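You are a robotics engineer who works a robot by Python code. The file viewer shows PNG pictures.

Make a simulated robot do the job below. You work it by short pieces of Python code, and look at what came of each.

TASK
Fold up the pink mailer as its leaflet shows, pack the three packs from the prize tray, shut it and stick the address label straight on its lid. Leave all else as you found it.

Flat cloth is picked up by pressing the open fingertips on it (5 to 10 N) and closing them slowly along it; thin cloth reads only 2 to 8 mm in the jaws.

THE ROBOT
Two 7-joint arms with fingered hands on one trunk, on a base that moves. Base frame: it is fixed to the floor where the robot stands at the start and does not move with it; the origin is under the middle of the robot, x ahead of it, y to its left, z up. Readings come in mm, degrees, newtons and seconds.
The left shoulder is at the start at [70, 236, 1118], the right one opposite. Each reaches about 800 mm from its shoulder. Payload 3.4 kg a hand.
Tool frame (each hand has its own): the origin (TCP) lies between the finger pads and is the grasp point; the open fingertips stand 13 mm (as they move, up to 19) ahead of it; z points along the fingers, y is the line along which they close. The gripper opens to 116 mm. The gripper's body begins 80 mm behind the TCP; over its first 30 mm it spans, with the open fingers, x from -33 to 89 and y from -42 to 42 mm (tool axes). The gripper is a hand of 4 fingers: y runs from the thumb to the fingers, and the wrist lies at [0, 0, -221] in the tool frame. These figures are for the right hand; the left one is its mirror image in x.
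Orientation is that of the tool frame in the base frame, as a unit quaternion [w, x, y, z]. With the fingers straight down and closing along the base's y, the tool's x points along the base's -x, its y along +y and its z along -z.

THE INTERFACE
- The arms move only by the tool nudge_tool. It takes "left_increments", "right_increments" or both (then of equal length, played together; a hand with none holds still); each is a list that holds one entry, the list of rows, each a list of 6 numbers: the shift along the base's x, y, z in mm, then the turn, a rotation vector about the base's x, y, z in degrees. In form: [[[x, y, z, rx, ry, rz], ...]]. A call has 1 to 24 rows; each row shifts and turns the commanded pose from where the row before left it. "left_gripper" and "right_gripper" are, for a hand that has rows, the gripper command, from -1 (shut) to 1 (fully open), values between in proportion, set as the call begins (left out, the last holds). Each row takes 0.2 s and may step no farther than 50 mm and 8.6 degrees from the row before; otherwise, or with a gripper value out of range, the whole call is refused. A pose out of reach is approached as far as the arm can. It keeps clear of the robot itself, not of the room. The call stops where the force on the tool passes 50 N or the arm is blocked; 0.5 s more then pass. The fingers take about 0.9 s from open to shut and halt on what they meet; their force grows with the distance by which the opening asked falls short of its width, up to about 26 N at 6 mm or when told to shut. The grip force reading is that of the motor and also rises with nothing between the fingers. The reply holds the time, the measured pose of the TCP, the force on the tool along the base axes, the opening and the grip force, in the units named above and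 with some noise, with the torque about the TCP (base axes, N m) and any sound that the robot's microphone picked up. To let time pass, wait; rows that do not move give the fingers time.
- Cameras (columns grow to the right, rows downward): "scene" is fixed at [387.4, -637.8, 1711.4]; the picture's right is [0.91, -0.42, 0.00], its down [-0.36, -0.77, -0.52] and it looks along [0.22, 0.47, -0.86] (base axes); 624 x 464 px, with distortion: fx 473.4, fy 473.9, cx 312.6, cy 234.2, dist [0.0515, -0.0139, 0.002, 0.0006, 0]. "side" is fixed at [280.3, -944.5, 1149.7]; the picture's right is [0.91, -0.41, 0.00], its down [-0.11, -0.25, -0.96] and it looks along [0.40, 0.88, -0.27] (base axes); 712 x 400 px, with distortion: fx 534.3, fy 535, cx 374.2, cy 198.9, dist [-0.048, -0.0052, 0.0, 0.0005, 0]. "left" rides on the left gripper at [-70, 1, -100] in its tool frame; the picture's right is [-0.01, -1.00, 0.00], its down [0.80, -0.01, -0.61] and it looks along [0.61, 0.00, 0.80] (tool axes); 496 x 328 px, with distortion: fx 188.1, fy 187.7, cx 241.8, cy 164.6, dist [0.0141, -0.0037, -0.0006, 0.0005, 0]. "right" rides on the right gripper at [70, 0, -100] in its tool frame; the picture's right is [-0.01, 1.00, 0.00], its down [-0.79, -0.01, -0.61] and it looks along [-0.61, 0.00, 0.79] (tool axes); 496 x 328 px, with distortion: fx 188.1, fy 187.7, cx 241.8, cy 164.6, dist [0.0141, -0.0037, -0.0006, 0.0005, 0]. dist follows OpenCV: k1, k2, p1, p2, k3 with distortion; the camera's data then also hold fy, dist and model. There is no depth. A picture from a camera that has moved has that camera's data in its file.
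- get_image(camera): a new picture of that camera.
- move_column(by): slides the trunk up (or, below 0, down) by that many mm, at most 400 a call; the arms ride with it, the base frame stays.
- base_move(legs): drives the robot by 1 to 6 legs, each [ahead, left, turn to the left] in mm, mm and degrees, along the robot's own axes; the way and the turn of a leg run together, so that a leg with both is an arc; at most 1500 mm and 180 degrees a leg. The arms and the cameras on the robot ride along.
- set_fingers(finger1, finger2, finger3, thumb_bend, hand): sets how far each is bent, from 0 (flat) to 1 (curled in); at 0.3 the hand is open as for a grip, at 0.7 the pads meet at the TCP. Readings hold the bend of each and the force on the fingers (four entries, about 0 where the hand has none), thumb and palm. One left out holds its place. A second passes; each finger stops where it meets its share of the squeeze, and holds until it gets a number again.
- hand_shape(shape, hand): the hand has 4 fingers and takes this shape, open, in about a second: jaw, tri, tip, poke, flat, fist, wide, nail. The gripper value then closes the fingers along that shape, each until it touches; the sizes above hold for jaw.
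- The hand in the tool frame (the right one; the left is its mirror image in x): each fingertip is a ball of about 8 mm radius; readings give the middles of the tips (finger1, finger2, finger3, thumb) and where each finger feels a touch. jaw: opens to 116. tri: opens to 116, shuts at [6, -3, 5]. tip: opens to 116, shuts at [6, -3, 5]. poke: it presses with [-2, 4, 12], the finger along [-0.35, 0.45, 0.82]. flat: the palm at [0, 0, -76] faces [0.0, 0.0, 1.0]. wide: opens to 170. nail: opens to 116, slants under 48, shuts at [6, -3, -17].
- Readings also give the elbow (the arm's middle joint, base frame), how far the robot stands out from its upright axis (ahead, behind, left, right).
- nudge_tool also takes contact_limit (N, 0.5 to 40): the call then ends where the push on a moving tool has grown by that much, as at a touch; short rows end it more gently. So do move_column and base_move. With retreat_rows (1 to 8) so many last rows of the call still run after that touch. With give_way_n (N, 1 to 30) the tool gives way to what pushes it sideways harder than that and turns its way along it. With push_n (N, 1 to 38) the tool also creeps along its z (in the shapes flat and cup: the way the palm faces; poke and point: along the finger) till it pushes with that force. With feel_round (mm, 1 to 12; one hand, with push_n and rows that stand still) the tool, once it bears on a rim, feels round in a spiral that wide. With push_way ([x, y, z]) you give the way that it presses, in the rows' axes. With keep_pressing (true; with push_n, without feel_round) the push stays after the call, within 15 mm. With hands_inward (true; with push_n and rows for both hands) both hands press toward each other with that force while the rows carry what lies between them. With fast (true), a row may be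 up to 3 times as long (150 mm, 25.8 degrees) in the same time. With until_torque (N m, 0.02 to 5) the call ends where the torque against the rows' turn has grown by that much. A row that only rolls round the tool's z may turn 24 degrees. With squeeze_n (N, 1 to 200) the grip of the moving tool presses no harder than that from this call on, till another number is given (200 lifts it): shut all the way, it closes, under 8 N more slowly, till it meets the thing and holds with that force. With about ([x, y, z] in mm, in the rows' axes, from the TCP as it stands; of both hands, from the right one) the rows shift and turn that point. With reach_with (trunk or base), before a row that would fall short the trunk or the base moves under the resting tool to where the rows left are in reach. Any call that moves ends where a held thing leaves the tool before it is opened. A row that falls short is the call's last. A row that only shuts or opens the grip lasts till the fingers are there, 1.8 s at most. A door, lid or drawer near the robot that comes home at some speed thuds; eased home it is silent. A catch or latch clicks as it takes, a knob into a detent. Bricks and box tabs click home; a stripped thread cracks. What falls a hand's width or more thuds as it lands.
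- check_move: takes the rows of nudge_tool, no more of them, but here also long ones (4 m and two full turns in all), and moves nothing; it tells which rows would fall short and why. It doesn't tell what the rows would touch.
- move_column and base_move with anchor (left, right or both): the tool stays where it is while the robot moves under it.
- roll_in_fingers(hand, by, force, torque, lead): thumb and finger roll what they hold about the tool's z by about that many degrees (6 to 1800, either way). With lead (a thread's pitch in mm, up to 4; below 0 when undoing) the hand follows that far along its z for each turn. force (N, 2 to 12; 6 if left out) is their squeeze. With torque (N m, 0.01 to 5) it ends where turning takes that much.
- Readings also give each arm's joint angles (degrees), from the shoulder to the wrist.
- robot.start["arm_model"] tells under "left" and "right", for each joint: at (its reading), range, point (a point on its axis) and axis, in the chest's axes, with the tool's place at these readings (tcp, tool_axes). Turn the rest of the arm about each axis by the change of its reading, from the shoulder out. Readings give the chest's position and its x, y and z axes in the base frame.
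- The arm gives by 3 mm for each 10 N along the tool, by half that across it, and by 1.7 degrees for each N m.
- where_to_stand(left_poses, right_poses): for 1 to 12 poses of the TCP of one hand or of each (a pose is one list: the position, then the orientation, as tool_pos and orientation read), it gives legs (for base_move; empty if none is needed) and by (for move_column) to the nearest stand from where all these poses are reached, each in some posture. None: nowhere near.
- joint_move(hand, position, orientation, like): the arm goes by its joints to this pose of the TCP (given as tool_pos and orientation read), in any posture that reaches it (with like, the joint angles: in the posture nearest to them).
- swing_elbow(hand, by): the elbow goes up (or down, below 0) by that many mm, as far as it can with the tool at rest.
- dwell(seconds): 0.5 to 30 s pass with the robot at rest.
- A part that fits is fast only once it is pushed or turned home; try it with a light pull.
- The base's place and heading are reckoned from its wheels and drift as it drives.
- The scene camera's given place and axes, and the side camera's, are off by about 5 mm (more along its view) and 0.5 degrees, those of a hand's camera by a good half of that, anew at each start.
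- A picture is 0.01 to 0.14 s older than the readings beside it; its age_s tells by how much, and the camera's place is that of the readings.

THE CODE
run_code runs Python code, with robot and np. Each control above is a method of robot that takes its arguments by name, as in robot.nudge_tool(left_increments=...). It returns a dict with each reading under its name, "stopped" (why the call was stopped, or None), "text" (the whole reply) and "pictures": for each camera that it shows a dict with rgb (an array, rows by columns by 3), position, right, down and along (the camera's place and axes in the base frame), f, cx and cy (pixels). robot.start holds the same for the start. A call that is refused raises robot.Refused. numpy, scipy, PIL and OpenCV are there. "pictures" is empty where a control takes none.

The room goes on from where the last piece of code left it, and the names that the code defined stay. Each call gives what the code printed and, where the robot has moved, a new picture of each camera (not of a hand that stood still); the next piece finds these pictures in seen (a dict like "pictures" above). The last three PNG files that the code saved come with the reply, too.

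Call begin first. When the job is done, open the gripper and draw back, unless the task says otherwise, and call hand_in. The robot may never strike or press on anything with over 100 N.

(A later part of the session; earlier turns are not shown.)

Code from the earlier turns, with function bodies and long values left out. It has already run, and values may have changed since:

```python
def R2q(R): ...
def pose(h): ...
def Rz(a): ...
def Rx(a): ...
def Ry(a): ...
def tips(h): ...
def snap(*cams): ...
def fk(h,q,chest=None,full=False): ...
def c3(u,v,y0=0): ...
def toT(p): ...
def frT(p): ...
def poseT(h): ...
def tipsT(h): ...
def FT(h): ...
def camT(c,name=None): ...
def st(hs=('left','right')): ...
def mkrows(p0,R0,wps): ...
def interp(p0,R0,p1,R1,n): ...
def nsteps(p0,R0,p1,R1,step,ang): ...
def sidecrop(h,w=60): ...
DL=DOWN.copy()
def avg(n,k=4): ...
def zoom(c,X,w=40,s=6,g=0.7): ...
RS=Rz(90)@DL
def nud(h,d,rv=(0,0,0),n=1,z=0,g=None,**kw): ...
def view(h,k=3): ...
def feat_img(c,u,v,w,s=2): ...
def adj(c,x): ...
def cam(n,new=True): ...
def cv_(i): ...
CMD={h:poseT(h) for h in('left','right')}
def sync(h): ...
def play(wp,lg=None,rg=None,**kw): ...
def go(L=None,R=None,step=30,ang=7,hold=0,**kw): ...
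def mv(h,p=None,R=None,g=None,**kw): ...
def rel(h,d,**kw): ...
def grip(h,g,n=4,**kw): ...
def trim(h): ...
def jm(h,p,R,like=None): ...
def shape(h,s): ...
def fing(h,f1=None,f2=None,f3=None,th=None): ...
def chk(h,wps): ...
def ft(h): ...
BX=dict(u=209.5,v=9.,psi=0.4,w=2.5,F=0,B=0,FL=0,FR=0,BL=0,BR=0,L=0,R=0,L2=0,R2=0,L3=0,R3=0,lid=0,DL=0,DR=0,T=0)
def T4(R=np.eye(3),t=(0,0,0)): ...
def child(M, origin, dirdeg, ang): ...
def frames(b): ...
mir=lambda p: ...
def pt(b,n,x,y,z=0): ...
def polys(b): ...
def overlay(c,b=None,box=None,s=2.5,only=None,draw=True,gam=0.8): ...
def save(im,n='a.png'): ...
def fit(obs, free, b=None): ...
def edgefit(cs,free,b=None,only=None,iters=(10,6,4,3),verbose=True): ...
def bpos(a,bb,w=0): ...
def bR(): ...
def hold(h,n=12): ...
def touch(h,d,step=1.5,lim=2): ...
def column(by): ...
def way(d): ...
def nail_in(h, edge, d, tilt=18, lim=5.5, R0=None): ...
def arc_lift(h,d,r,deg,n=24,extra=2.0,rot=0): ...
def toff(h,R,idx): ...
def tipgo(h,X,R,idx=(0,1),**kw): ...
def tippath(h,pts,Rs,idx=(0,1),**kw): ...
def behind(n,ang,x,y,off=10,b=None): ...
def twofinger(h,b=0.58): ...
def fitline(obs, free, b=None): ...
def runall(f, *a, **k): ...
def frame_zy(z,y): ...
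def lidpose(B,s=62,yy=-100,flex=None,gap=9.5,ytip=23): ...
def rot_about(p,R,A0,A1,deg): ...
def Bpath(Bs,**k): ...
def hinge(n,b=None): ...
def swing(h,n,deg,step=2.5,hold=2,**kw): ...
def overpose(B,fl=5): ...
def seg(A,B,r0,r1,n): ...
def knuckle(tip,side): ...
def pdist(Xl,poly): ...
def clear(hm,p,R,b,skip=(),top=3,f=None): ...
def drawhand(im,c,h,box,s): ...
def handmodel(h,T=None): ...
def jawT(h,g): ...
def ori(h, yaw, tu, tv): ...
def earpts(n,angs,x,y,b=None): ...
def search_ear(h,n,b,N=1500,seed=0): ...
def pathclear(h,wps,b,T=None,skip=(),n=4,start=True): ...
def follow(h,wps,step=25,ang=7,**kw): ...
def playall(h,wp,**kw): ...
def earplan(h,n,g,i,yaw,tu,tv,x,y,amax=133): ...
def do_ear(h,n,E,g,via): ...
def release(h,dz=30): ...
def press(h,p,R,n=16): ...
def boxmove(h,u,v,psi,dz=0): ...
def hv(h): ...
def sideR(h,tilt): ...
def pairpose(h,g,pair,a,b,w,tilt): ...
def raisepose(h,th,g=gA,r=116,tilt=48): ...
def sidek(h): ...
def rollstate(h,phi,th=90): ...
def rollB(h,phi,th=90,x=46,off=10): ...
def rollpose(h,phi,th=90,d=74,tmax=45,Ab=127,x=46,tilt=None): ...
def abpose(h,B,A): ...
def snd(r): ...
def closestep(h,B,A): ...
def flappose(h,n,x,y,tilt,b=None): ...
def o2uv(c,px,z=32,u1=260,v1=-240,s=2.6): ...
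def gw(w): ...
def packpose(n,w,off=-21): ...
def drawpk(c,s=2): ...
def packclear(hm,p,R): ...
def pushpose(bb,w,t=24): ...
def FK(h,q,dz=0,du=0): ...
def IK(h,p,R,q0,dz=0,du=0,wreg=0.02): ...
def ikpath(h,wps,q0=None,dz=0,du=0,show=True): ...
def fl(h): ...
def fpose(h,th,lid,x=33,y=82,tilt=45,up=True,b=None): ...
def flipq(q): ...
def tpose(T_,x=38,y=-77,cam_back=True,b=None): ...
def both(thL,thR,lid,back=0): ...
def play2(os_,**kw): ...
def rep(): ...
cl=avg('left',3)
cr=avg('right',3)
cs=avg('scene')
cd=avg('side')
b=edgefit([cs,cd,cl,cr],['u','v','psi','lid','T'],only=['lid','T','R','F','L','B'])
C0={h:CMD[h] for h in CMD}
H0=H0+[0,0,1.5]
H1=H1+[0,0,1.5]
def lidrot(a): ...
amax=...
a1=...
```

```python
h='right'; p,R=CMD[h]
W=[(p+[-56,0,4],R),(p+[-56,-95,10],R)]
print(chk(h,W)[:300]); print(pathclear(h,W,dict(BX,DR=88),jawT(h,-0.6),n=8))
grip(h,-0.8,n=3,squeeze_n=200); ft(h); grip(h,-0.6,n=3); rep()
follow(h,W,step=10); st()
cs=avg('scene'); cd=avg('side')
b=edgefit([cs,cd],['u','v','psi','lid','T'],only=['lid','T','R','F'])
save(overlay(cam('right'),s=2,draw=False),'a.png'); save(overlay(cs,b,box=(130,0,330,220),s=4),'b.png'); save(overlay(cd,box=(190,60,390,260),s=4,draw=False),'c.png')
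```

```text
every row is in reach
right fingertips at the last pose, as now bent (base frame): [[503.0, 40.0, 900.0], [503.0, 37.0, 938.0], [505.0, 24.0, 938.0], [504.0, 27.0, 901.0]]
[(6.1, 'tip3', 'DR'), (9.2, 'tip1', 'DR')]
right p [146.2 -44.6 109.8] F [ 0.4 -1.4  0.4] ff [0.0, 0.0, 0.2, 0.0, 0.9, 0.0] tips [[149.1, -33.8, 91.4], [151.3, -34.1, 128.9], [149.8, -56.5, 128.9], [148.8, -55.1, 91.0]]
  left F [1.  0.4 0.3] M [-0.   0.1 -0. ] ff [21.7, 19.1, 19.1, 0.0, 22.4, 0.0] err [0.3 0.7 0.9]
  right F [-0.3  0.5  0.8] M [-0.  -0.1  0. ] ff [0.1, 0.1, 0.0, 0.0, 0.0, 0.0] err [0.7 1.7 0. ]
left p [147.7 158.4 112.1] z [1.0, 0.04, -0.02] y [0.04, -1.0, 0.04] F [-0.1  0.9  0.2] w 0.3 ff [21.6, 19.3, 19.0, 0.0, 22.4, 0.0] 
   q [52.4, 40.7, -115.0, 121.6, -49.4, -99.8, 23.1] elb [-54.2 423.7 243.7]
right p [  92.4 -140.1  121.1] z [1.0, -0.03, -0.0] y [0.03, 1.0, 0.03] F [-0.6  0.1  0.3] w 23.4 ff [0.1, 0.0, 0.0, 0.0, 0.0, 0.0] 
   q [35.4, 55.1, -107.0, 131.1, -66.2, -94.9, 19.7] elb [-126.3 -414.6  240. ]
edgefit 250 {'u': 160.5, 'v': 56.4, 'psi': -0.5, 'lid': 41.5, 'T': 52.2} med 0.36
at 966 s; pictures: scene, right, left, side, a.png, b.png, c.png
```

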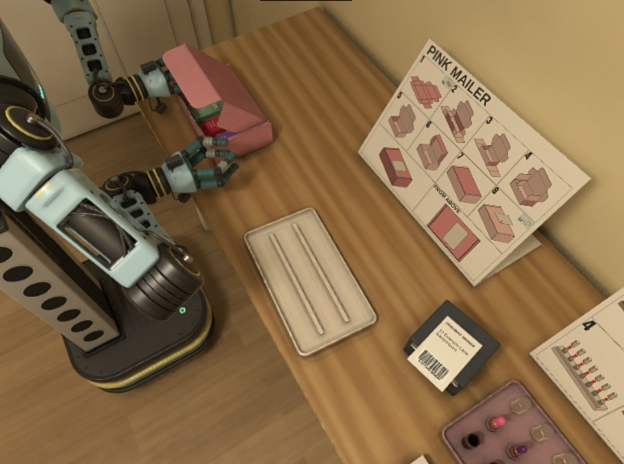

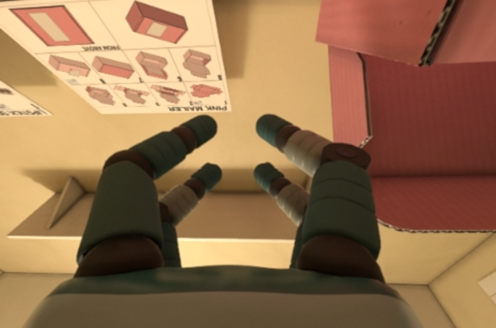

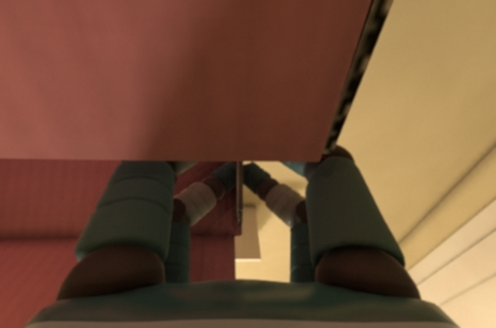

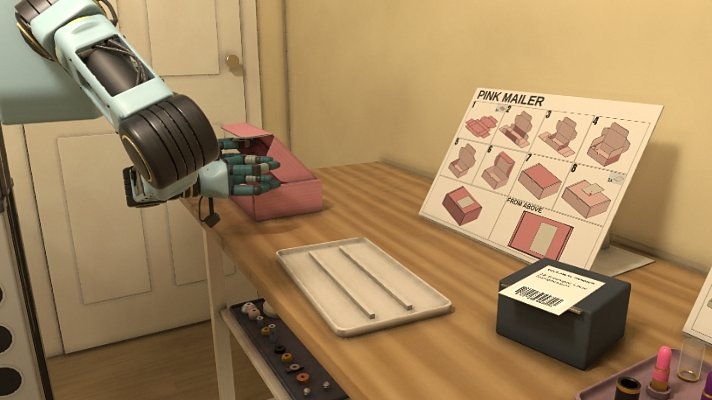

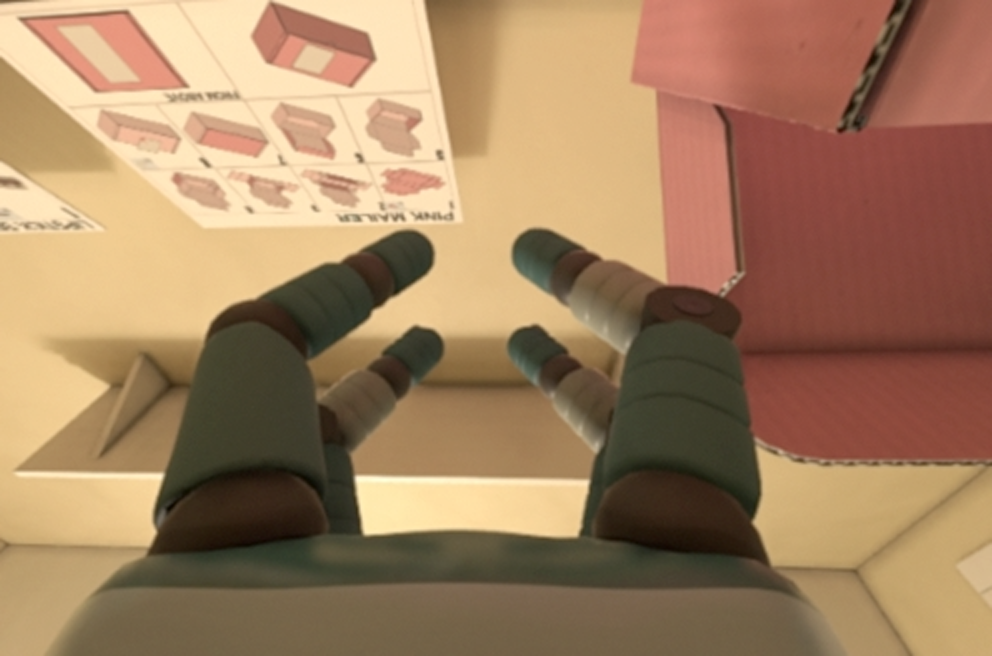

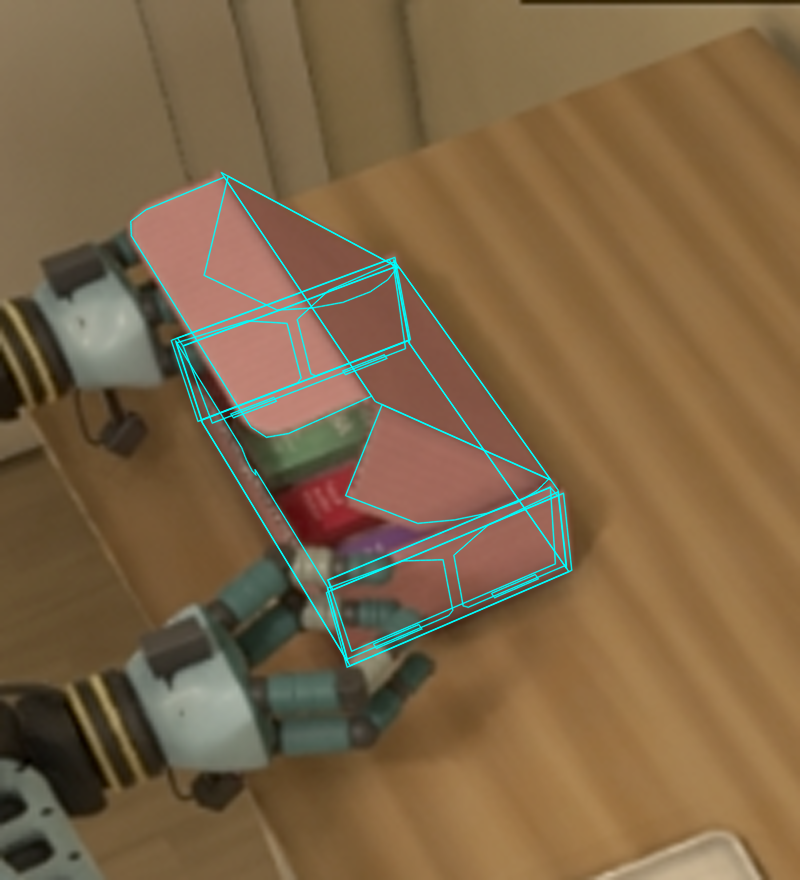

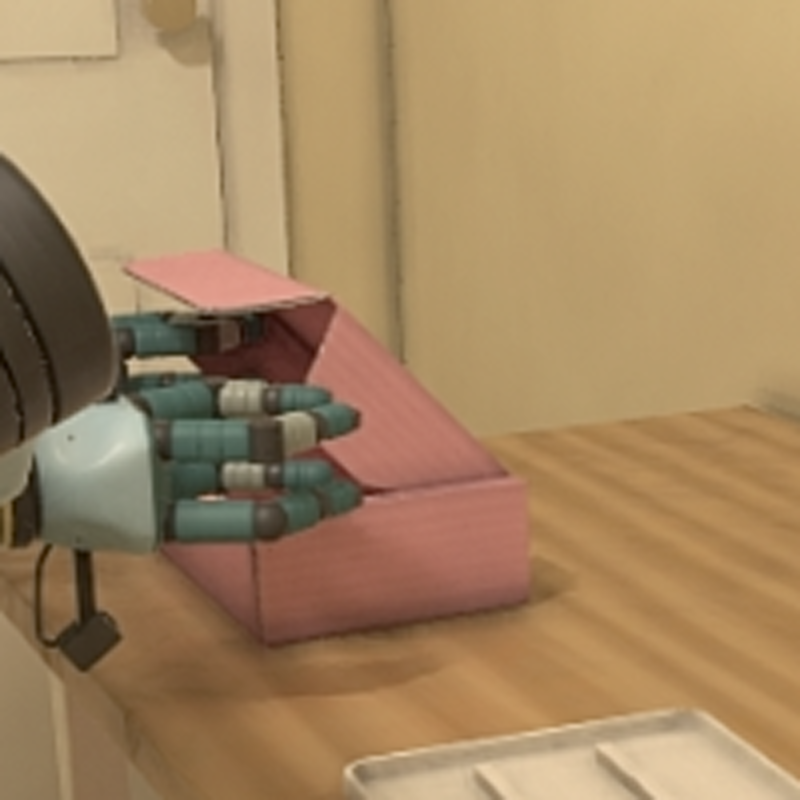

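```python
from scipy.optimize import brentq
BX.update(u=160.3,v=56.6,psi=-0.4,lid=41.5,T=53,DL=90,DR=90)
YC=10; DJ=74
def closepose(al,T_,xA=38,offA=11,offB=11,b=None,d=None):
    d=d or DJ; bb=dict(b or BX,lid=90-al,T=T_); A=pt(bb,'T',xA,YC,-offA)
    yB=brentq(lambda y:np.linalg.norm(pt(bb,'lid',y,YC,-offB)-A)-d,40,141); B=pt(bb,'lid',yB,YC,-offB)
    y=(A-B)/d; x=bR()@np.array([0,-1.,0]); z=np.cross(x,y); return (A+B)/2-5*z,np.c_[x,y,z]
def pitch(R): return round(float(np.degrees(np.arctan2(-R[2,2],R[0,2]))),1)
h='right'; hm=handmodel(h,jawT(h,0))
seq=[(48.5,55),(44,62),(40,72),(36,84),(33,95),(30,103),(27,107),(24,107),(21,107),(19,106)]
for al,T_ in seq:
    p,R=closepose(al,T_); bb=dict(BX,lid=90-al,T=T_); E=pt(bb,'T',63,0,-3)-bpos(0,0,0)
    print(al,T_,p.round(0),pitch(R),'edge a,w',E[[0,2]].round(1),clear(hm,p,R,bb,skip=(('tip','T'),('tip','lid')),top=2))
p0,R0=closepose(48.5,55)
Rm=CMD[h][1]
WR=[(np.array([110,-170,200.]),Ry(45)@Rm),(np.array([130,-150,260.]),Rz(45)@DL),(p0+[0,-90,70],RS),(p0+[0,0,45],R0),(p0,R0)]
ikpath(h,WR+[closepose(*s) for s in seq[2::2]]); print(chk(h,WR+[closepose(*s) for s in seq[1:]])[:300])
print(pathclear(h,WR,BX,jawT(h,0),n=8))
```

```text
48.5 55 [137.  67. 176.] 109.6 edge a,w [-83.5 172.7] [(9.5, 'dist0', 'T'), (9.5, 'dist3', 'lid')]
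44 62 [129.  67. 165.] 101.8 edge a,w [-89.5 152.5] [(9.4, 'dist3', 'lid'), (9.5, 'dist0', 'T')]
40 72 [124.  67. 154.] 93.8 edge a,w [-90.3 130.9] [(9.2, 'dist3', 'lid'), (9.3, 'dist1', 'T')]
36 84 [122.  67. 141.] 85.9 edge a,w [-85.8 109.2] [(8.8, 'dist1', 'T'), (9.1, 'dist2', 'lid')]
33 95 [123.  67. 130.] 80.7 edge a,w [-77.8  93.6] [(8.2, 'dist0', 'T'), (8.9, 'dist3', 'lid')]
30 103 [124.  67. 122.] 77.0 edge a,w [-70.8  82.1] [(7.5, 'dist1', 'T'), (8.9, 'dist2', 'lid')]
27 107 [124.  67. 115.] 73.9 edge a,w [-66.9  73.4] [(7.1, 'dist0', 'T'), (8.9, 'dist2', 'lid')]
24 107 [122.  67. 109.] 70.9 edge a,w [-66.9  66.1] [(7.1, 'dist0', 'T'), (8.9, 'dist3', 'lid')]
21 107 [120.  67. 103.] 67.9 edge a,w [-66.5  58.8] [(4.9, 'tip1', 'F'), (7.1, 'dist1', 'T')]
19 106 [118.  67.  99.] 65.9 edge a,w [-67.1  54. ] [(-0.1, 'tip1', 'F'), (7.2, 'dist1', 'T')]
   [ 110. -170.  200.] [  44.   52.  -49.  141.   35. -103.  -22.] err 52.4 elb [ -82. -408.  271.]
   [ 130. -150.  260.] [  79.   48.  -61.  113.   91. -112.  -71.] err 0.0 elb [ -20. -389.  367.]
   [137. -23. 246.] [  83.   24.  -68.  102.   87. -109. -105.] err 0.0 elb [  37. -293.  368.]
   [137.  67. 221.] [  82.    1.  -71.   67.   94. -112. -111.] err 0.0 elb [  50. -184.  363.]
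   [137.  67. 176.] [  78.    2.  -74.   68.   91. -108. -113.] err 0.0 elb [  48. -188.  343.]
   [124.  67. 154.] [  76.    9.  -78.   89.   80. -100. -102.] err 0.0 elb [  46. -220.  331.]
   [123.  67. 130.] [ 75.  12. -83. 100.  67. -96. -94.] err 0.0 elb [  43. -233.  324.]
   [124.  67. 115.] [ 74.  13. -87. 105.  59. -93. -89.] err 0.0 elb [  41. -237.  318.]
   [120.  67. 103.] [ 74.  13. -91. 108.  51. -93. -85.] err 0.0 elb [  39. -237.  313.]
right hand would fall short: row 1, 2, 3, 4, 5, 6, 7, 8, 9, 10, 11, 12 (row 1: joint 4 at its end (1 is at the shoulder); short by 65.0 mm and 33.0 degrees; another posture of the arm reaches the last pose; with reach_with the robot looks for a place from which the rows are in reach)
right fingertip
[(45.5, 'prox1', 'T'), (77.9, 'dist0', 'T'), (56.8, 'tip0', 'T'), (30.8, 'tip2', 'lid'), (-0.3, 'tip0', 'T')]
at 966 s; pictures: scene, side
```

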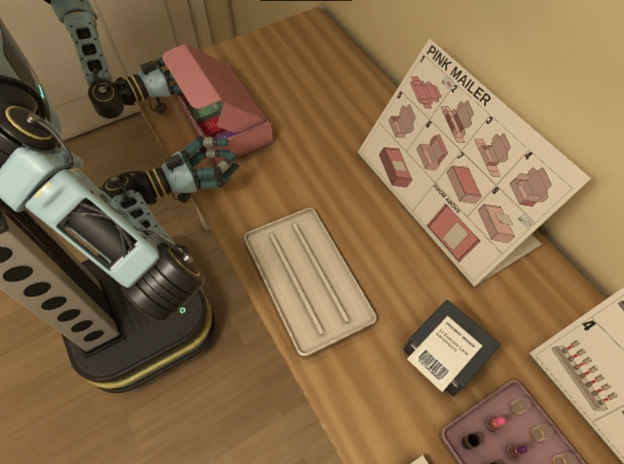

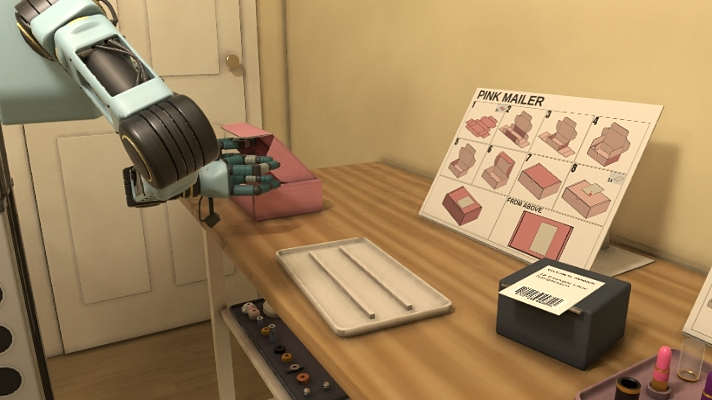

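```python
h='right'
p0,R0=closepose(48.5,56)
WR=[(np.array([150,-170,135.]),Rm),(np.array([200,-190,170.]),Ry(40)@Rm),(np.array([175,-170,210.]),Rz(40)@Ry(-12)@DL),(np.array([140,-90,218.]),RS),(p0+[0,0,32],Ry(10)@RS),(p0+[0,0,8],R0)]
t=chk(h,WR+[(p0,R0)]+[closepose(*s) for s in seq[1:]]); print(t[:300])
pc=pathclear(h,WR,BX,jawT(h,0),n=8); print(pc)
if t.startswith('every') and min(x[0] for x in pc)>4:
    follow(h,WR[:3],step=22,g=0); follow(h,WR[3:5],step=18); trim(h); runall(mv,h,*WR[5],step=6,hold=2); st(h); ft(h)
    cr=avg('right',3); cs=avg('scene'); cd=avg('side')
    b=edgefit([cs,cd,cr],['u','v','psi','lid','T'],only=['lid','T','R','F'])
    save(overlay(cr,b,s=2),'a.png'); save(overlay(cd,b,box=(190,60,390,260),s=4),'c.png')
```

```text
every row is in reach
right fingertips at the last pose, as now bent (base frame): [[493.0, 219.0, 888.0], [490.0, 256.0, 887.0], [525.0, 260.0, 902.0], [529.0, 223.0, 903.0]]
[(30.0, 'cam', 'table'), (54.7, 'prox0', 'DR'), (75.5, 'prox0', 'DR'), (38.7, 'tip1', 'T'), (25.1, 'tip0', 'T'), (6.3, 'tip3', 'lid')]
trim right [ 1.7  0.7 -1.1] [0.  0.4 0.3]
right p [134.7  66.6 183. ] z [-0.33, 0.01, -0.94] y [-0.94, 0.01, 0.33] F [ 0.8 -0.6  0.2] w 57.3 ff [0.0, 0.0, 0.0, 0.0, 0.0, 0.0] 
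   q [84.1, 4.5, -80.9, 70.7, 99.3, -103.3, -111.0] elb [  50.9 -198.4  363.6]
right p [134.7  66.6 183. ] F [ 0.8 -0.6  0.2] ff [0.0, 0.0, 0.0, 0.0, 0.0, 0.0] tips [[98.2, 47.6, 190.7], [98.6, 86.5, 190.2], [169.1, 84.8, 165.3], [168.1, 48.2, 165.9]]
edgefit 244 {'u': 162.3, 'v': 57.3, 'psi': 0.3, 'lid': 41.6, 'T': 50.3} med 0.33
at 979 s; pictures: scene, right, side, a.png, c.png
```

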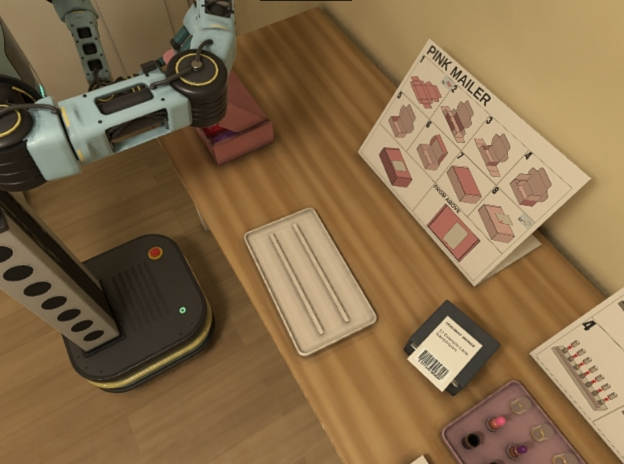

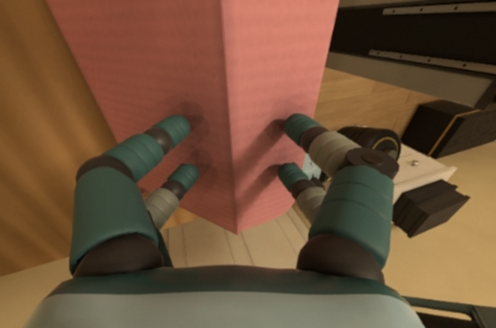

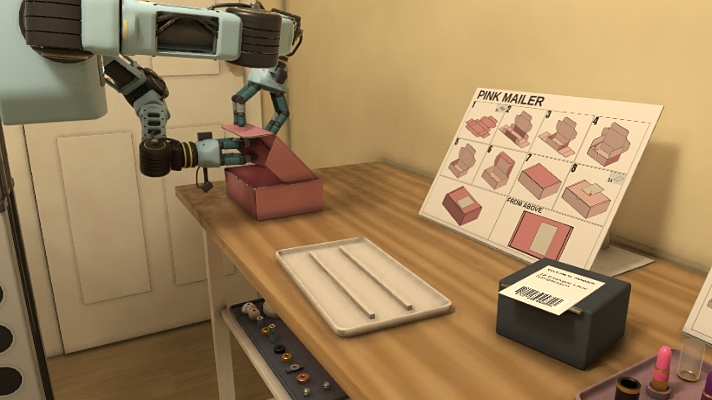

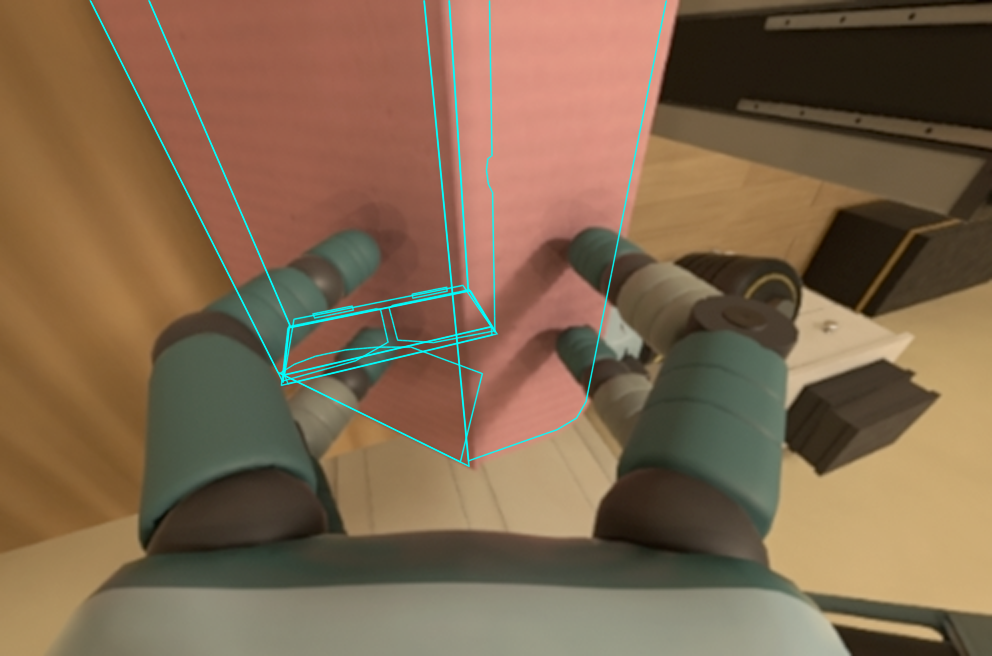

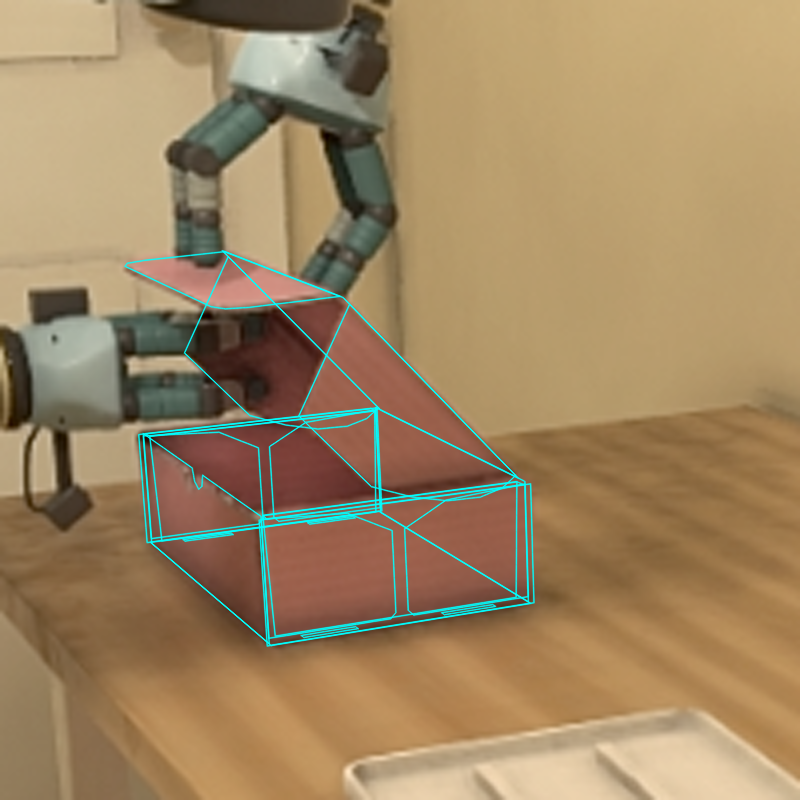

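```python
BX.update(u=161.3,v=57,psi=0,lid=41.5,T=53)
h='right'; mv(h,*closepose(48.5,55),step=2,hold=2); ft(h)
h='left'; p,R=CMD[h]
W=[(p+[-56,0,4],R),(p+[-56,95,10],R)]
print(chk(h,W)[:300])
grip(h,-0.8,n=3,squeeze_n=200); grip(h,-0.6,n=3); rep()
follow(h,W,step=10); st(); ft('right')
cs=avg('scene'); cd=avg('side'); cl=avg('left',2); cr=avg('right',2)
b=edgefit([cs,cd,cl,cr],['u','v','psi','lid','T'],only=['lid','T','R','F','L'])
save(overlay(cl,b,s=2,draw=False),'a.png'); save(overlay(cr,b,s=2),'b.png'); save(overlay(cd,b,box=(190,60,390,260),s=4),'c.png')
```

```text
right p [136.1  66.8 175.7] F [-0.  -0.1  1.5] ff [0.3, 0.4, 0.0, 0.0, 0.0, 0.0] tips [[99.8, 47.5, 183.6], [99.9, 86.4, 183.2], [170.3, 85.2, 157.9], [169.6, 48.6, 158.4]]
every row is in reach
left fingertips at the last pose, as now bent (base frame): [[467.0, 414.0, 903.0], [467.0, 415.0, 941.0], [464.0, 428.0, 940.0], [466.0, 427.0, 903.0]]
  left F [-0.3 -0.7  0. ] M [ 0. -0. -0.] ff [0.1, 0.1, 0.0, 0.0, 0.0, 0.0] err [-0.3 -0.6  2.8]
  right F [-0.1 -0.2  1.1] M [-0.  0.  0.] ff [0.3, 0.3, 0.1, 0.0, 0.1, 0.0] err [-2.2 -0.  -0.1]
left p [ 93.3 254.2 121.2] z [1.0, 0.04, -0.01] y [0.04, -1.0, 0.04] F [-1.7 -0.2  0.4] w 24.2 ff [0.0, 0.0, 0.0, 0.0, 0.0, 0.1] 
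   q [41.1, 66.0, -113.3, 133.6, -66.8, -92.0, 28.0] elb [-139.2  504.4  281.6]
right p [136.   67.  175.7] z [-0.34, 0.0, -0.94] y [-0.94, 0.0, 0.34] F [-0.3  0.2  0.9] w 57.6 ff [0.3, 0.5, 0.0, 0.1, 0.0, 0.0] 
   q [84.0, 4.0, -82.2, 69.1, 99.9, -102.4, -112.8] elb [  52.4 -195.8  366.3]
right p [136.   67.  175.7] F [-0.3  0.2  0.9] ff [0.3, 0.5, 0.0, 0.1, 0.0, 0.0] tips [[99.8, 47.3, 184.3], [99.9, 86.5, 183.3], [170.2, 85.5, 157.8], [169.5, 48.9, 158.3]]
edgefit 264 {'u': 162.5, 'v': 55.9, 'psi': 0.0, 'lid': 41.0, 'T': 52.3} med 0.18
at 988 s; pictures: scene, right, left, side, a.png, b.png, c.png
```

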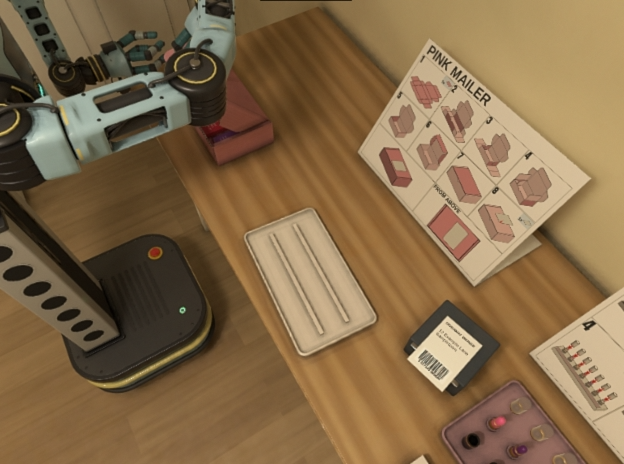

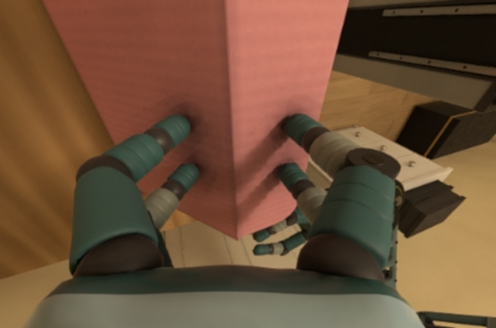

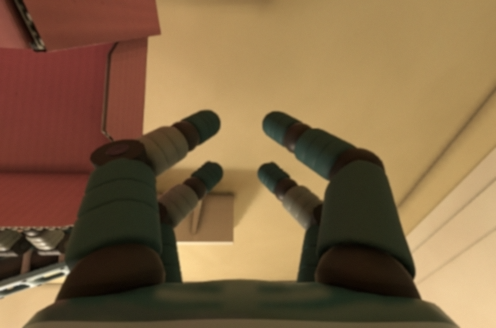

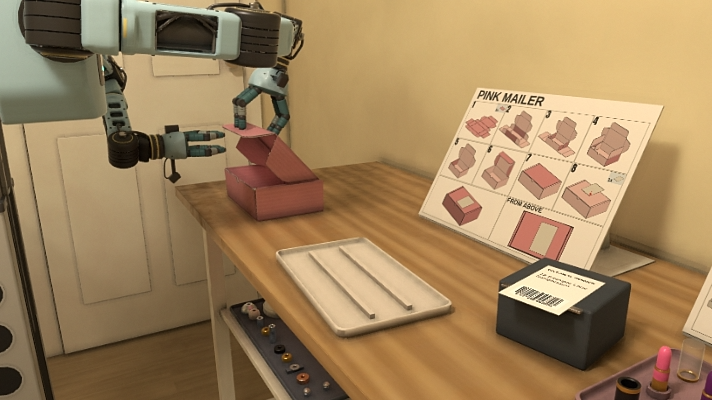

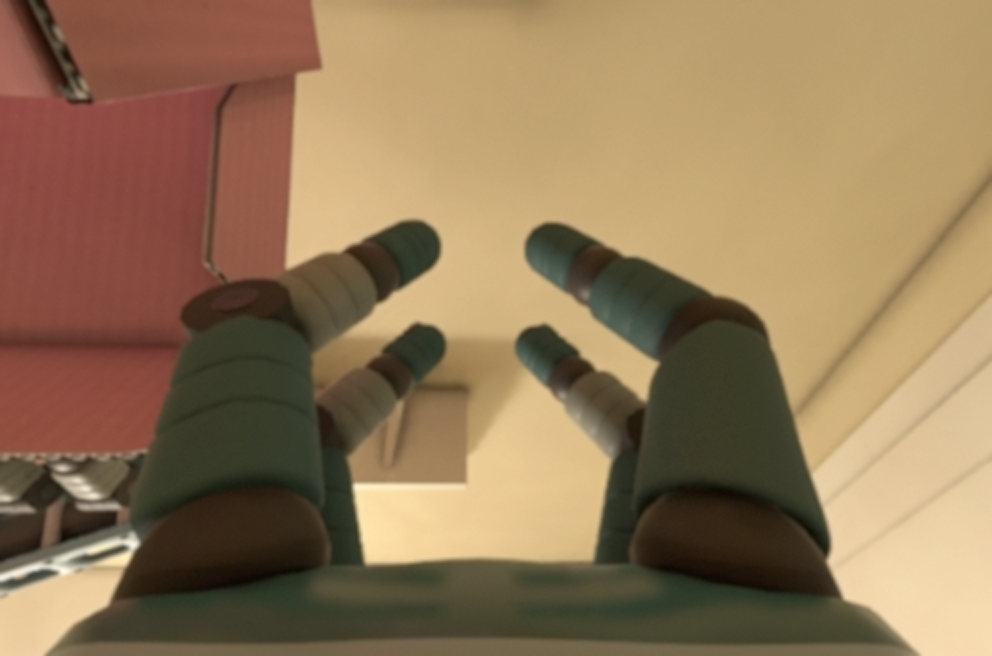

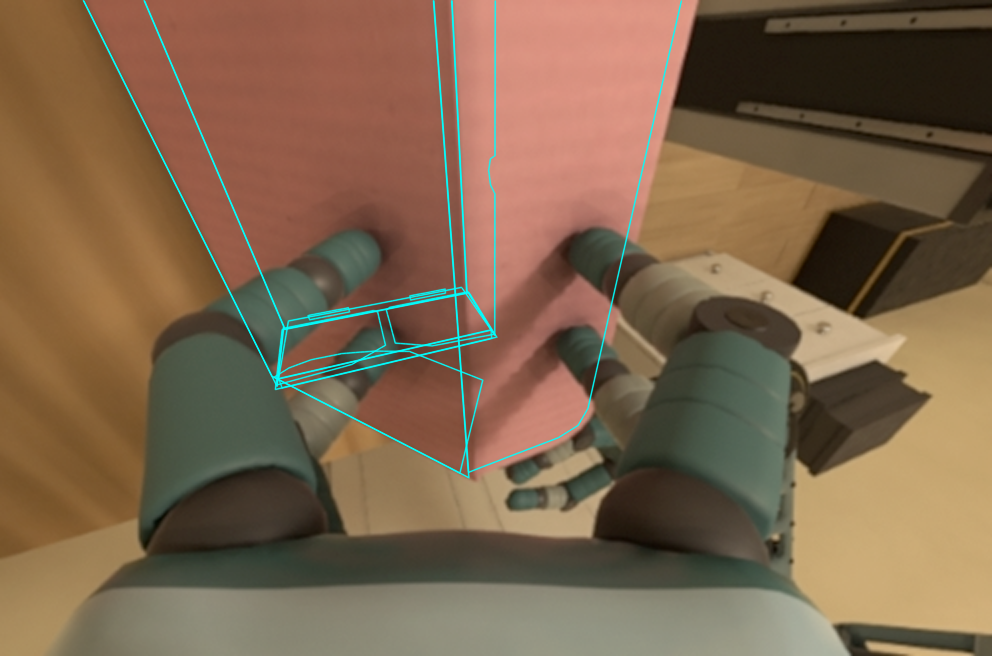

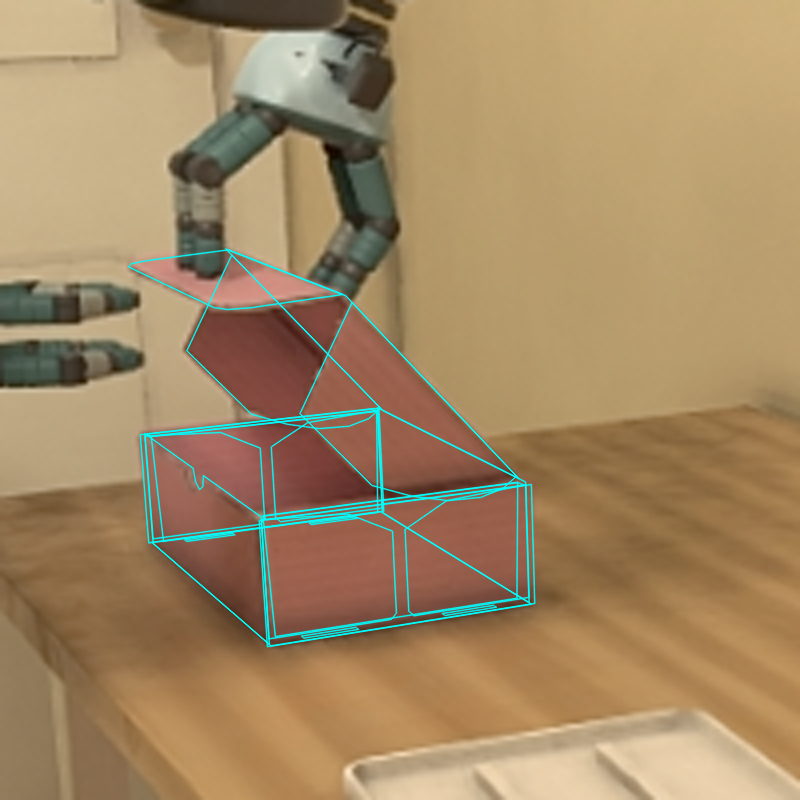

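```python
BX.update(u=162.0,v=56.6,psi=0,lid=41.2,T=53)
h='left'; Rm=CMD[h][1]
RB=bR()@ori(h,0,-4,-30)
def backpose(gap,dw=0,db=0):
    X=jawT(h,0)@RB.T; near=X[np.argsort(X[:,0])[:2]].mean(0); return bpos(76+8+gap,25+db,38+dw)-near,RB
WL=[(np.array([160,285,135.]),Rm),(np.array([215,300,170.]),Ry(40)@Rm),(np.array([235,290,170.]),ori(h,-135,20,-25)@Rz(0)),]
# roll about the finger axis from camera-toward-robot, through camera-inside, to camera-far
Rz0=RB@Rz(180)
WL=WL[:2]+[(np.array([240,290,160.]),Rz0@Rz(s)) for s in (30,90,135)]+[(np.array([265,260,120.]),RB),backpose(25,30,70),backpose(20,0,0),backpose(2)]
print([np.round(-R[:,0],1).tolist() for p,R in WL[1:6]])
ikpath(h,WL); print(pathclear(h,WL,BX,jawT(h,0),n=8)); print(chk(h,WL)[:400])
```

```text
[[-0.6, -0.0, -0.8], [-0.9, 0.4, -0.2], [-0.0, 0.9, -0.5], [0.7, 0.6, -0.4], [1.0, -0.0, -0.1]]
   [160. 285. 135.] [  49.   71. -108.  129.  -58.  -80.   32.] err 0.0 elb [-138.  518.  306.]
   [215. 300. 170.] [ 74.  77. -90. 134.  28. -62. -13.] err 0.0 elb [-137.  530.  366.]
   [240. 290. 160.] [  68.   53.  -64.   75.  105.  -88. -101.] err 0.1 elb [-43. 471. 334.]
   [240. 290. 160.] [  67.   52.  -61.   75.  103.  -89. -160.] err 0.0 elb [-43. 469. 329.]
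   [240. 290. 160.] [  64.   58.  -59.  100.   90.  -83. -169.] err 96.8 elb [-65. 488. 330.]
   [265. 260. 120.] [ 114.   49. -144.  111.   57.  -18. -169.] err 153.5 elb [-36. 465. 446.]
   [290. 154.  71.] [ 107.   31. -144.   99.   65.   -9. -169.] err 121.3 elb [ 18. 395. 441.]
   [285.  84.  41.] [ 104.   19. -144.   93.   72.   -6. -169.] err 105.0 elb [ 41. 344. 430.]
   [267.  84.  41.] [ 105.   20. -144.   96.   72.   -7. -169.] err 98.5 elb [ 39. 348. 434.]
[(30.4, 'cam', 'table'), (55.5, 'prox0', 'DL'), (77.5, 'prox0', 'DL'), (102.1, 'tip1', 'DL'), (110.6, 'tip1', 'DL'), (73.2, 'tip2', 'DL'), (25.6, 'tip1', 'L'), (9.2, 'tip0', 'table'), (1.6, 'prox1', 'B')]
left hand would fall short: row 5, 6, 7, 8, 9 (row 5: joint 7 at its end (1 is at the shoulder); short by 0.0 mm and 32.0 degrees; another posture of the arm reaches the last pose; with reach_with the robot looks for a place from which the rows are in reach)
left fingertips at the last pose, as now bent (base frame): [[670.0, 285.0, 829.0], [632.0, 281.0, 830.0], [636.0, 247.0, 850.0], [673.0, 250
at 988 s; pictures: scene, side
```

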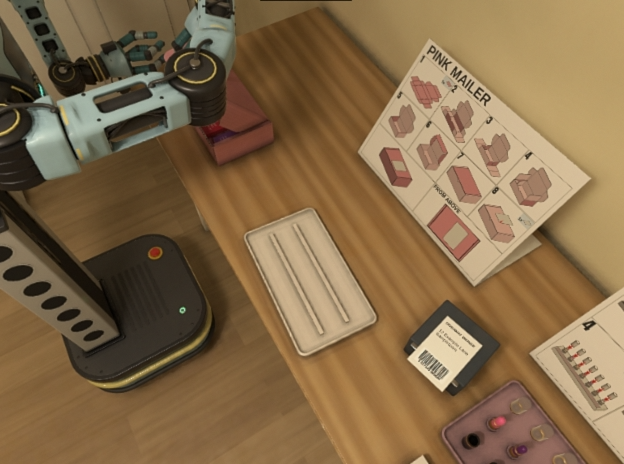

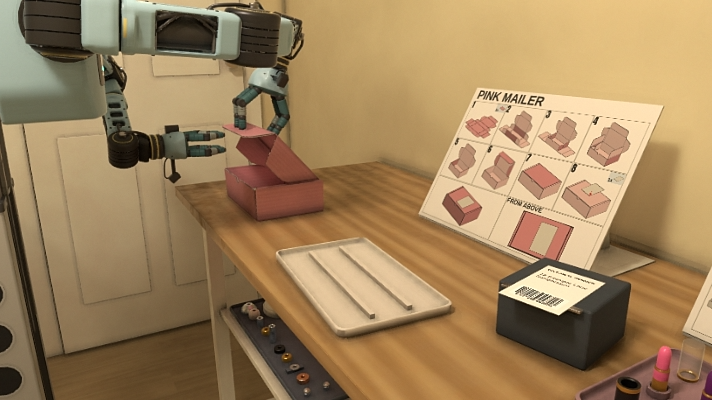

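```python
h='left'
RB=bR()@ori(h,0,-6,-30); Rz0=RB@Rz(180)
WL=WL[:2]+[(np.array([240,290,160.]),Rz0@Rz(s)) for s in (-30,-90,-135)]+[(np.array([265,260,120.]),RB),backpose(22,30,70),backpose(18,0,0),backpose(4)]
o=ikpath(h,WL); pc=pathclear(h,WL,BX,jawT(h,0),n=8); print(pc); t=chk(h,WL); print(t[:400])
if t.startswith('every') and min(x[0] for x in pc)>2:
    follow(h,WL[:6],step=22,g=0); trim(h); follow(h,WL[6:8],step=12); mv(h,*WL[8],step=3,hold=2,contact_limit=2); ft(h); ft('right')
    cl=avg('left',2); cs=avg('scene'); cd=avg('side')
    b=edgefit([cs,cd,cl],['u','v','psi','lid','T'],only=['lid','T','R','F','L','B'])
    save(overlay(cl,b,s=2),'a.png'); save(overlay(cd,b,box=(190,60,390,260),s=4),'c.png')
```

```text
[160. 285. 135.] [  49.   71. -108.  129.  -58.  -80.   32.] err 0.0 elb [-138.  518.  306.]
   [215. 300. 170.] [ 74.  77. -90. 134.  28. -62. -13.] err 0.0 elb [-137.  530.  366.]
   [240. 290. 160.] [ 68.  51. -63.  72. 104. -91. -41.] err 0.0 elb [-37. 465. 332.]
   [240. 290. 160.] [ 70.  51. -66.  72. 106. -90.  19.] err 0.0 elb [-37. 467. 337.]
   [240. 290. 160.] [ 72.  52. -69.  72. 108. -89.  63.] err 0.0 elb [-37. 468. 342.]
   [265. 260. 120.] [ 72.  43. -73.  63. 107. -84. 106.] err 0.0 elb [-12. 437. 331.]
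   [287. 154.  71.] [ 70.  26. -76.  52. 103. -76. 109.] err 0.0 elb [ 24. 365. 309.]
   [283.  84.  41.] [ 68.  16. -78.  46. 101. -71. 112.] err 0.0 elb [ 32. 318. 296.]
   [269.  84.  41.] [ 67.  20. -79.  54. 101. -70. 116.] err 0.0 elb [ 27. 336. 293.]
[(30.4, 'cam', 'table'), (55.5, 'prox0', 'DL'), (76.9, 'prox0', 'DL'), (108.9, 'tip3', 'DL'), (102.5, 'tip3', 'DL'), (73.7, 'tip2', 'DL'), (22.4, 'tip1', 'L'), (8.1, 'tip0', 'table'), (3.6, 'tip1', 'B')]
every row is in reach
left fingertips at the last pose, as now bent (base frame): [[672.0, 285.0, 827.0], [634.0, 281.0, 830.0], [638.0, 247.0, 850.0], [675.0, 250.0, 848.0]]
trim left [1.8 0.3 1.4] [-0.3 -0.2  0. ]
left p [270.2  81.3  39.1] F [-0.4 -0.4  0.2] ff [0.1, 0.0, 0.1, 0.1, 0.0, 0.0] tips [[287.2, 110.3, 15.3], [250.0, 111.4, 18.1], [252.1, 47.7, 54.6], [288.3, 47.5, 52.5]]
right p [136.1  66.3 175.3] F [0.1 0.8 0.9] ff [0.3, 0.2, 0.0, 0.1, 0.1, 0.0] tips [[100.0, 47.5, 184.0], [99.9, 85.3, 183.7], [170.3, 84.7, 157.5], [169.5, 48.1, 158.0]]
edgefit 285 {'u': 163.1, 'v': 56.3, 'psi': 0.2, 'lid': 40.5, 'T': 53.6} med 0.33
at 1007 s; pictures: scene, left, side, a.png, c.png
```

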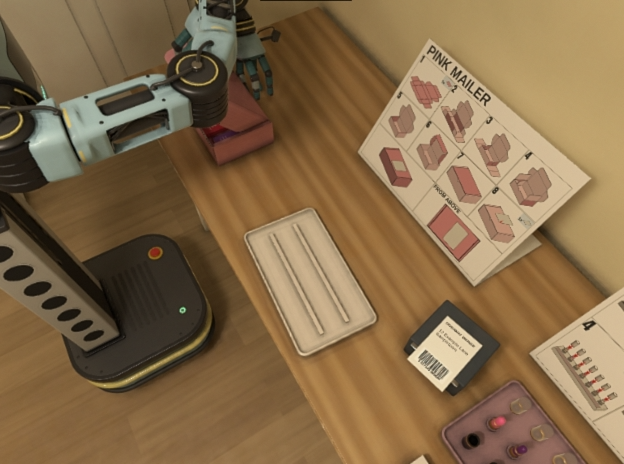

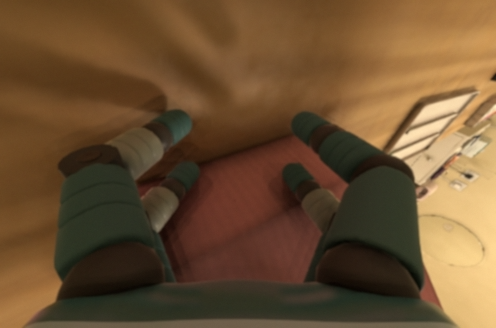

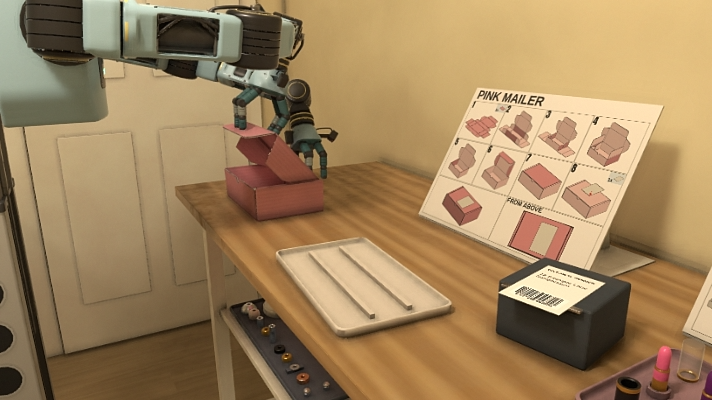

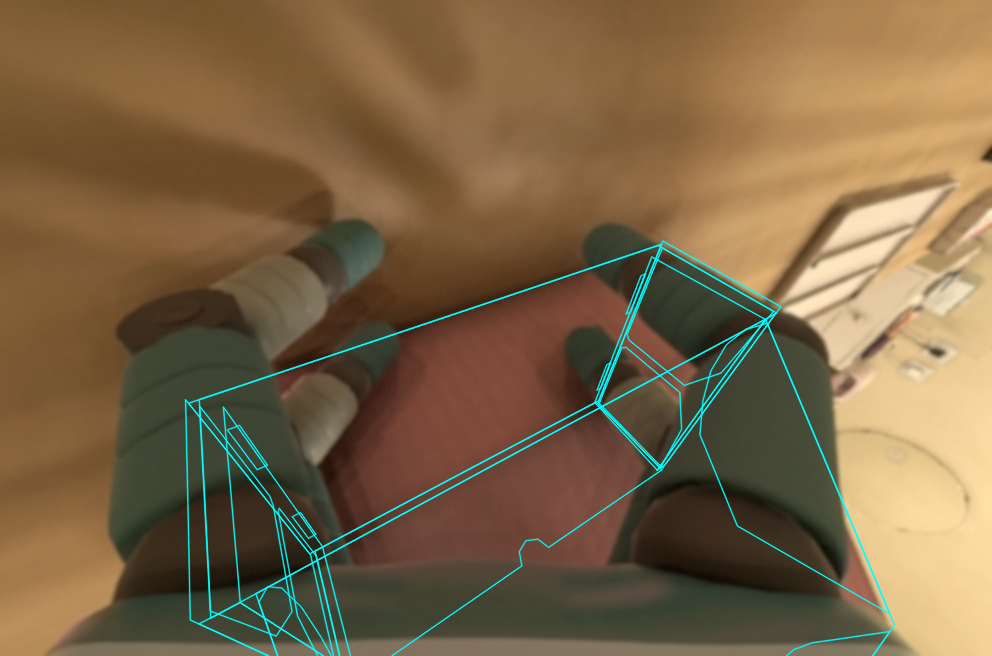

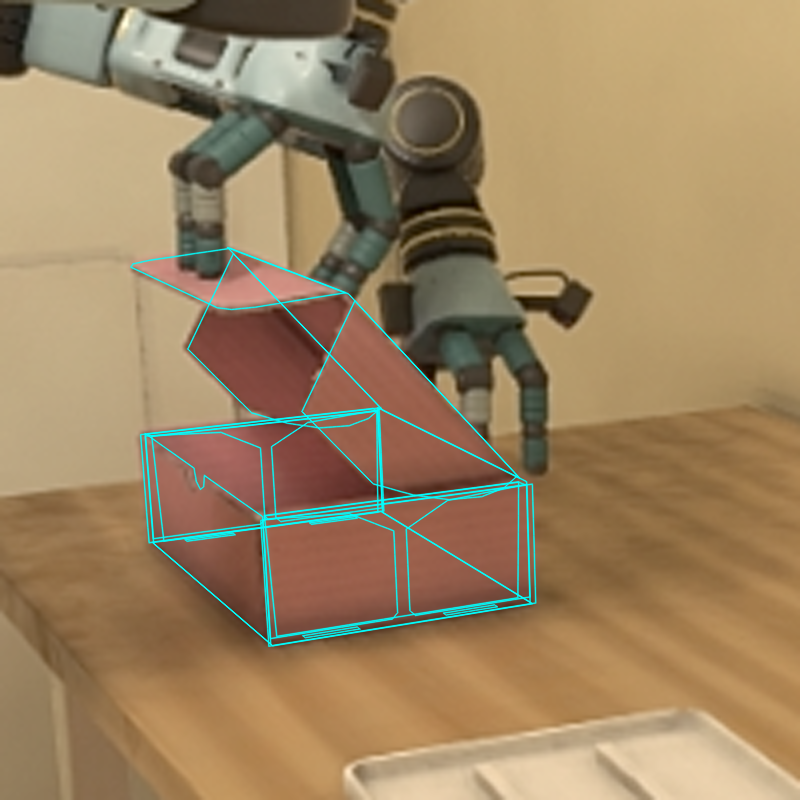

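```python
h='left'; T_=tipsT(h); mid=(T_[1]+T_[2])/2; p,R=rot_about(*CMD[h],mid,mid+[0,0,1],-1.8)
mv(h,p+[247.2-mid[0],0,1],R,step=1.5,hold=2); ft(h)
BX.update(u=162.7,v=56.5,psi=0.1)
h='right'; sync(h)
def segs(a,b,n): return [tuple(np.array(a)+(np.array(b)-np.array(a))*t) for t in np.linspace(0,1,n+1)[1:]]
cur=(48.5,55)
for nxt in ((46,70),(43,82),(40,94)):
    wp=[closepose(*s) for s in segs(cur,nxt,5)]; r=playall(h,wp+[wp[-1]]*2); cur=nxt; print(nxt,r['stopped']); rep()
    if np.linalg.norm(FT(h))>12: break
cr=avg('right',2); cs=avg('scene',2); cd=avg('side',3)
b=edgefit([cs,cd],['u','lid','T'],dict(BX,lid=90-cur[0],T=cur[1]),only=['lid','T','R','F'])
save(overlay(cr,b,s=2),'a.png'); save(overlay(cd,b,box=(200,100,360,240),s=6),'b.png'); save(overlay(cd,b,box=(200,100,360,240),s=6,draw=False),'c.png')
```

```text
left p [264.9  83.6  42.1] F [ 1.3  0.5 -0.4] ff [0.0, 0.1, 0.1, 0.0, 0.0, 0.0] tips [[282.5, 112.1, 18.2], [245.4, 114.4, 21.4], [245.9, 50.5, 57.7], [282.1, 49.2, 55.2]]
(46, 70) None
  left F [-0.7 -0.7  0.1] M [ 0.  0. -0.] ff [0.0, 0.1, 0.0, 0.1, 0.0, 0.0] err [-1.1  0.8  0.6]
  right F [-1.9  0.8  2.6] M [ 0.   0.1 -0.1] ff [1.5, 1.6, 0.0, 0.0, 0.0, 0.1] err [-0.3  0.8  0.4]
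(43, 82) None
  left F [ 1.4 -0.  -0.2] M [-0. -0.  0.] ff [0.0, 0.4, 0.0, 0.0, 0.0, 0.0] err [-1.1  0.5  0.7]
  right F [-2.5 -0.1  3.2] M [-0.   0.2  0. ] ff [2.0, 2.1, 0.0, 0.0, 0.1, 0.0] err [-0.6 -0.3  0.1]
(40, 94) None
  left F [ 1.   0.8 -0.3] M [-0. -0. -0.] ff [0.1, 1.5, 0.7, 0.1, 0.1, 0.1] err [-0.8  0.5  0.7]
  right F [-3.7 -0.8  3.8] M [-0.   0.1  0.1] ff [2.3, 2.8, 0.1, 0.0, 0.1, 0.0] err [-0.2  0.   2. ]
edgefit 194 {'u': 164.5, 'lid': 50.2, 'T': 86.0} med 0.14
at 1013 s; pictures: scene, right, left, side, a.png, b.png, c.png
```

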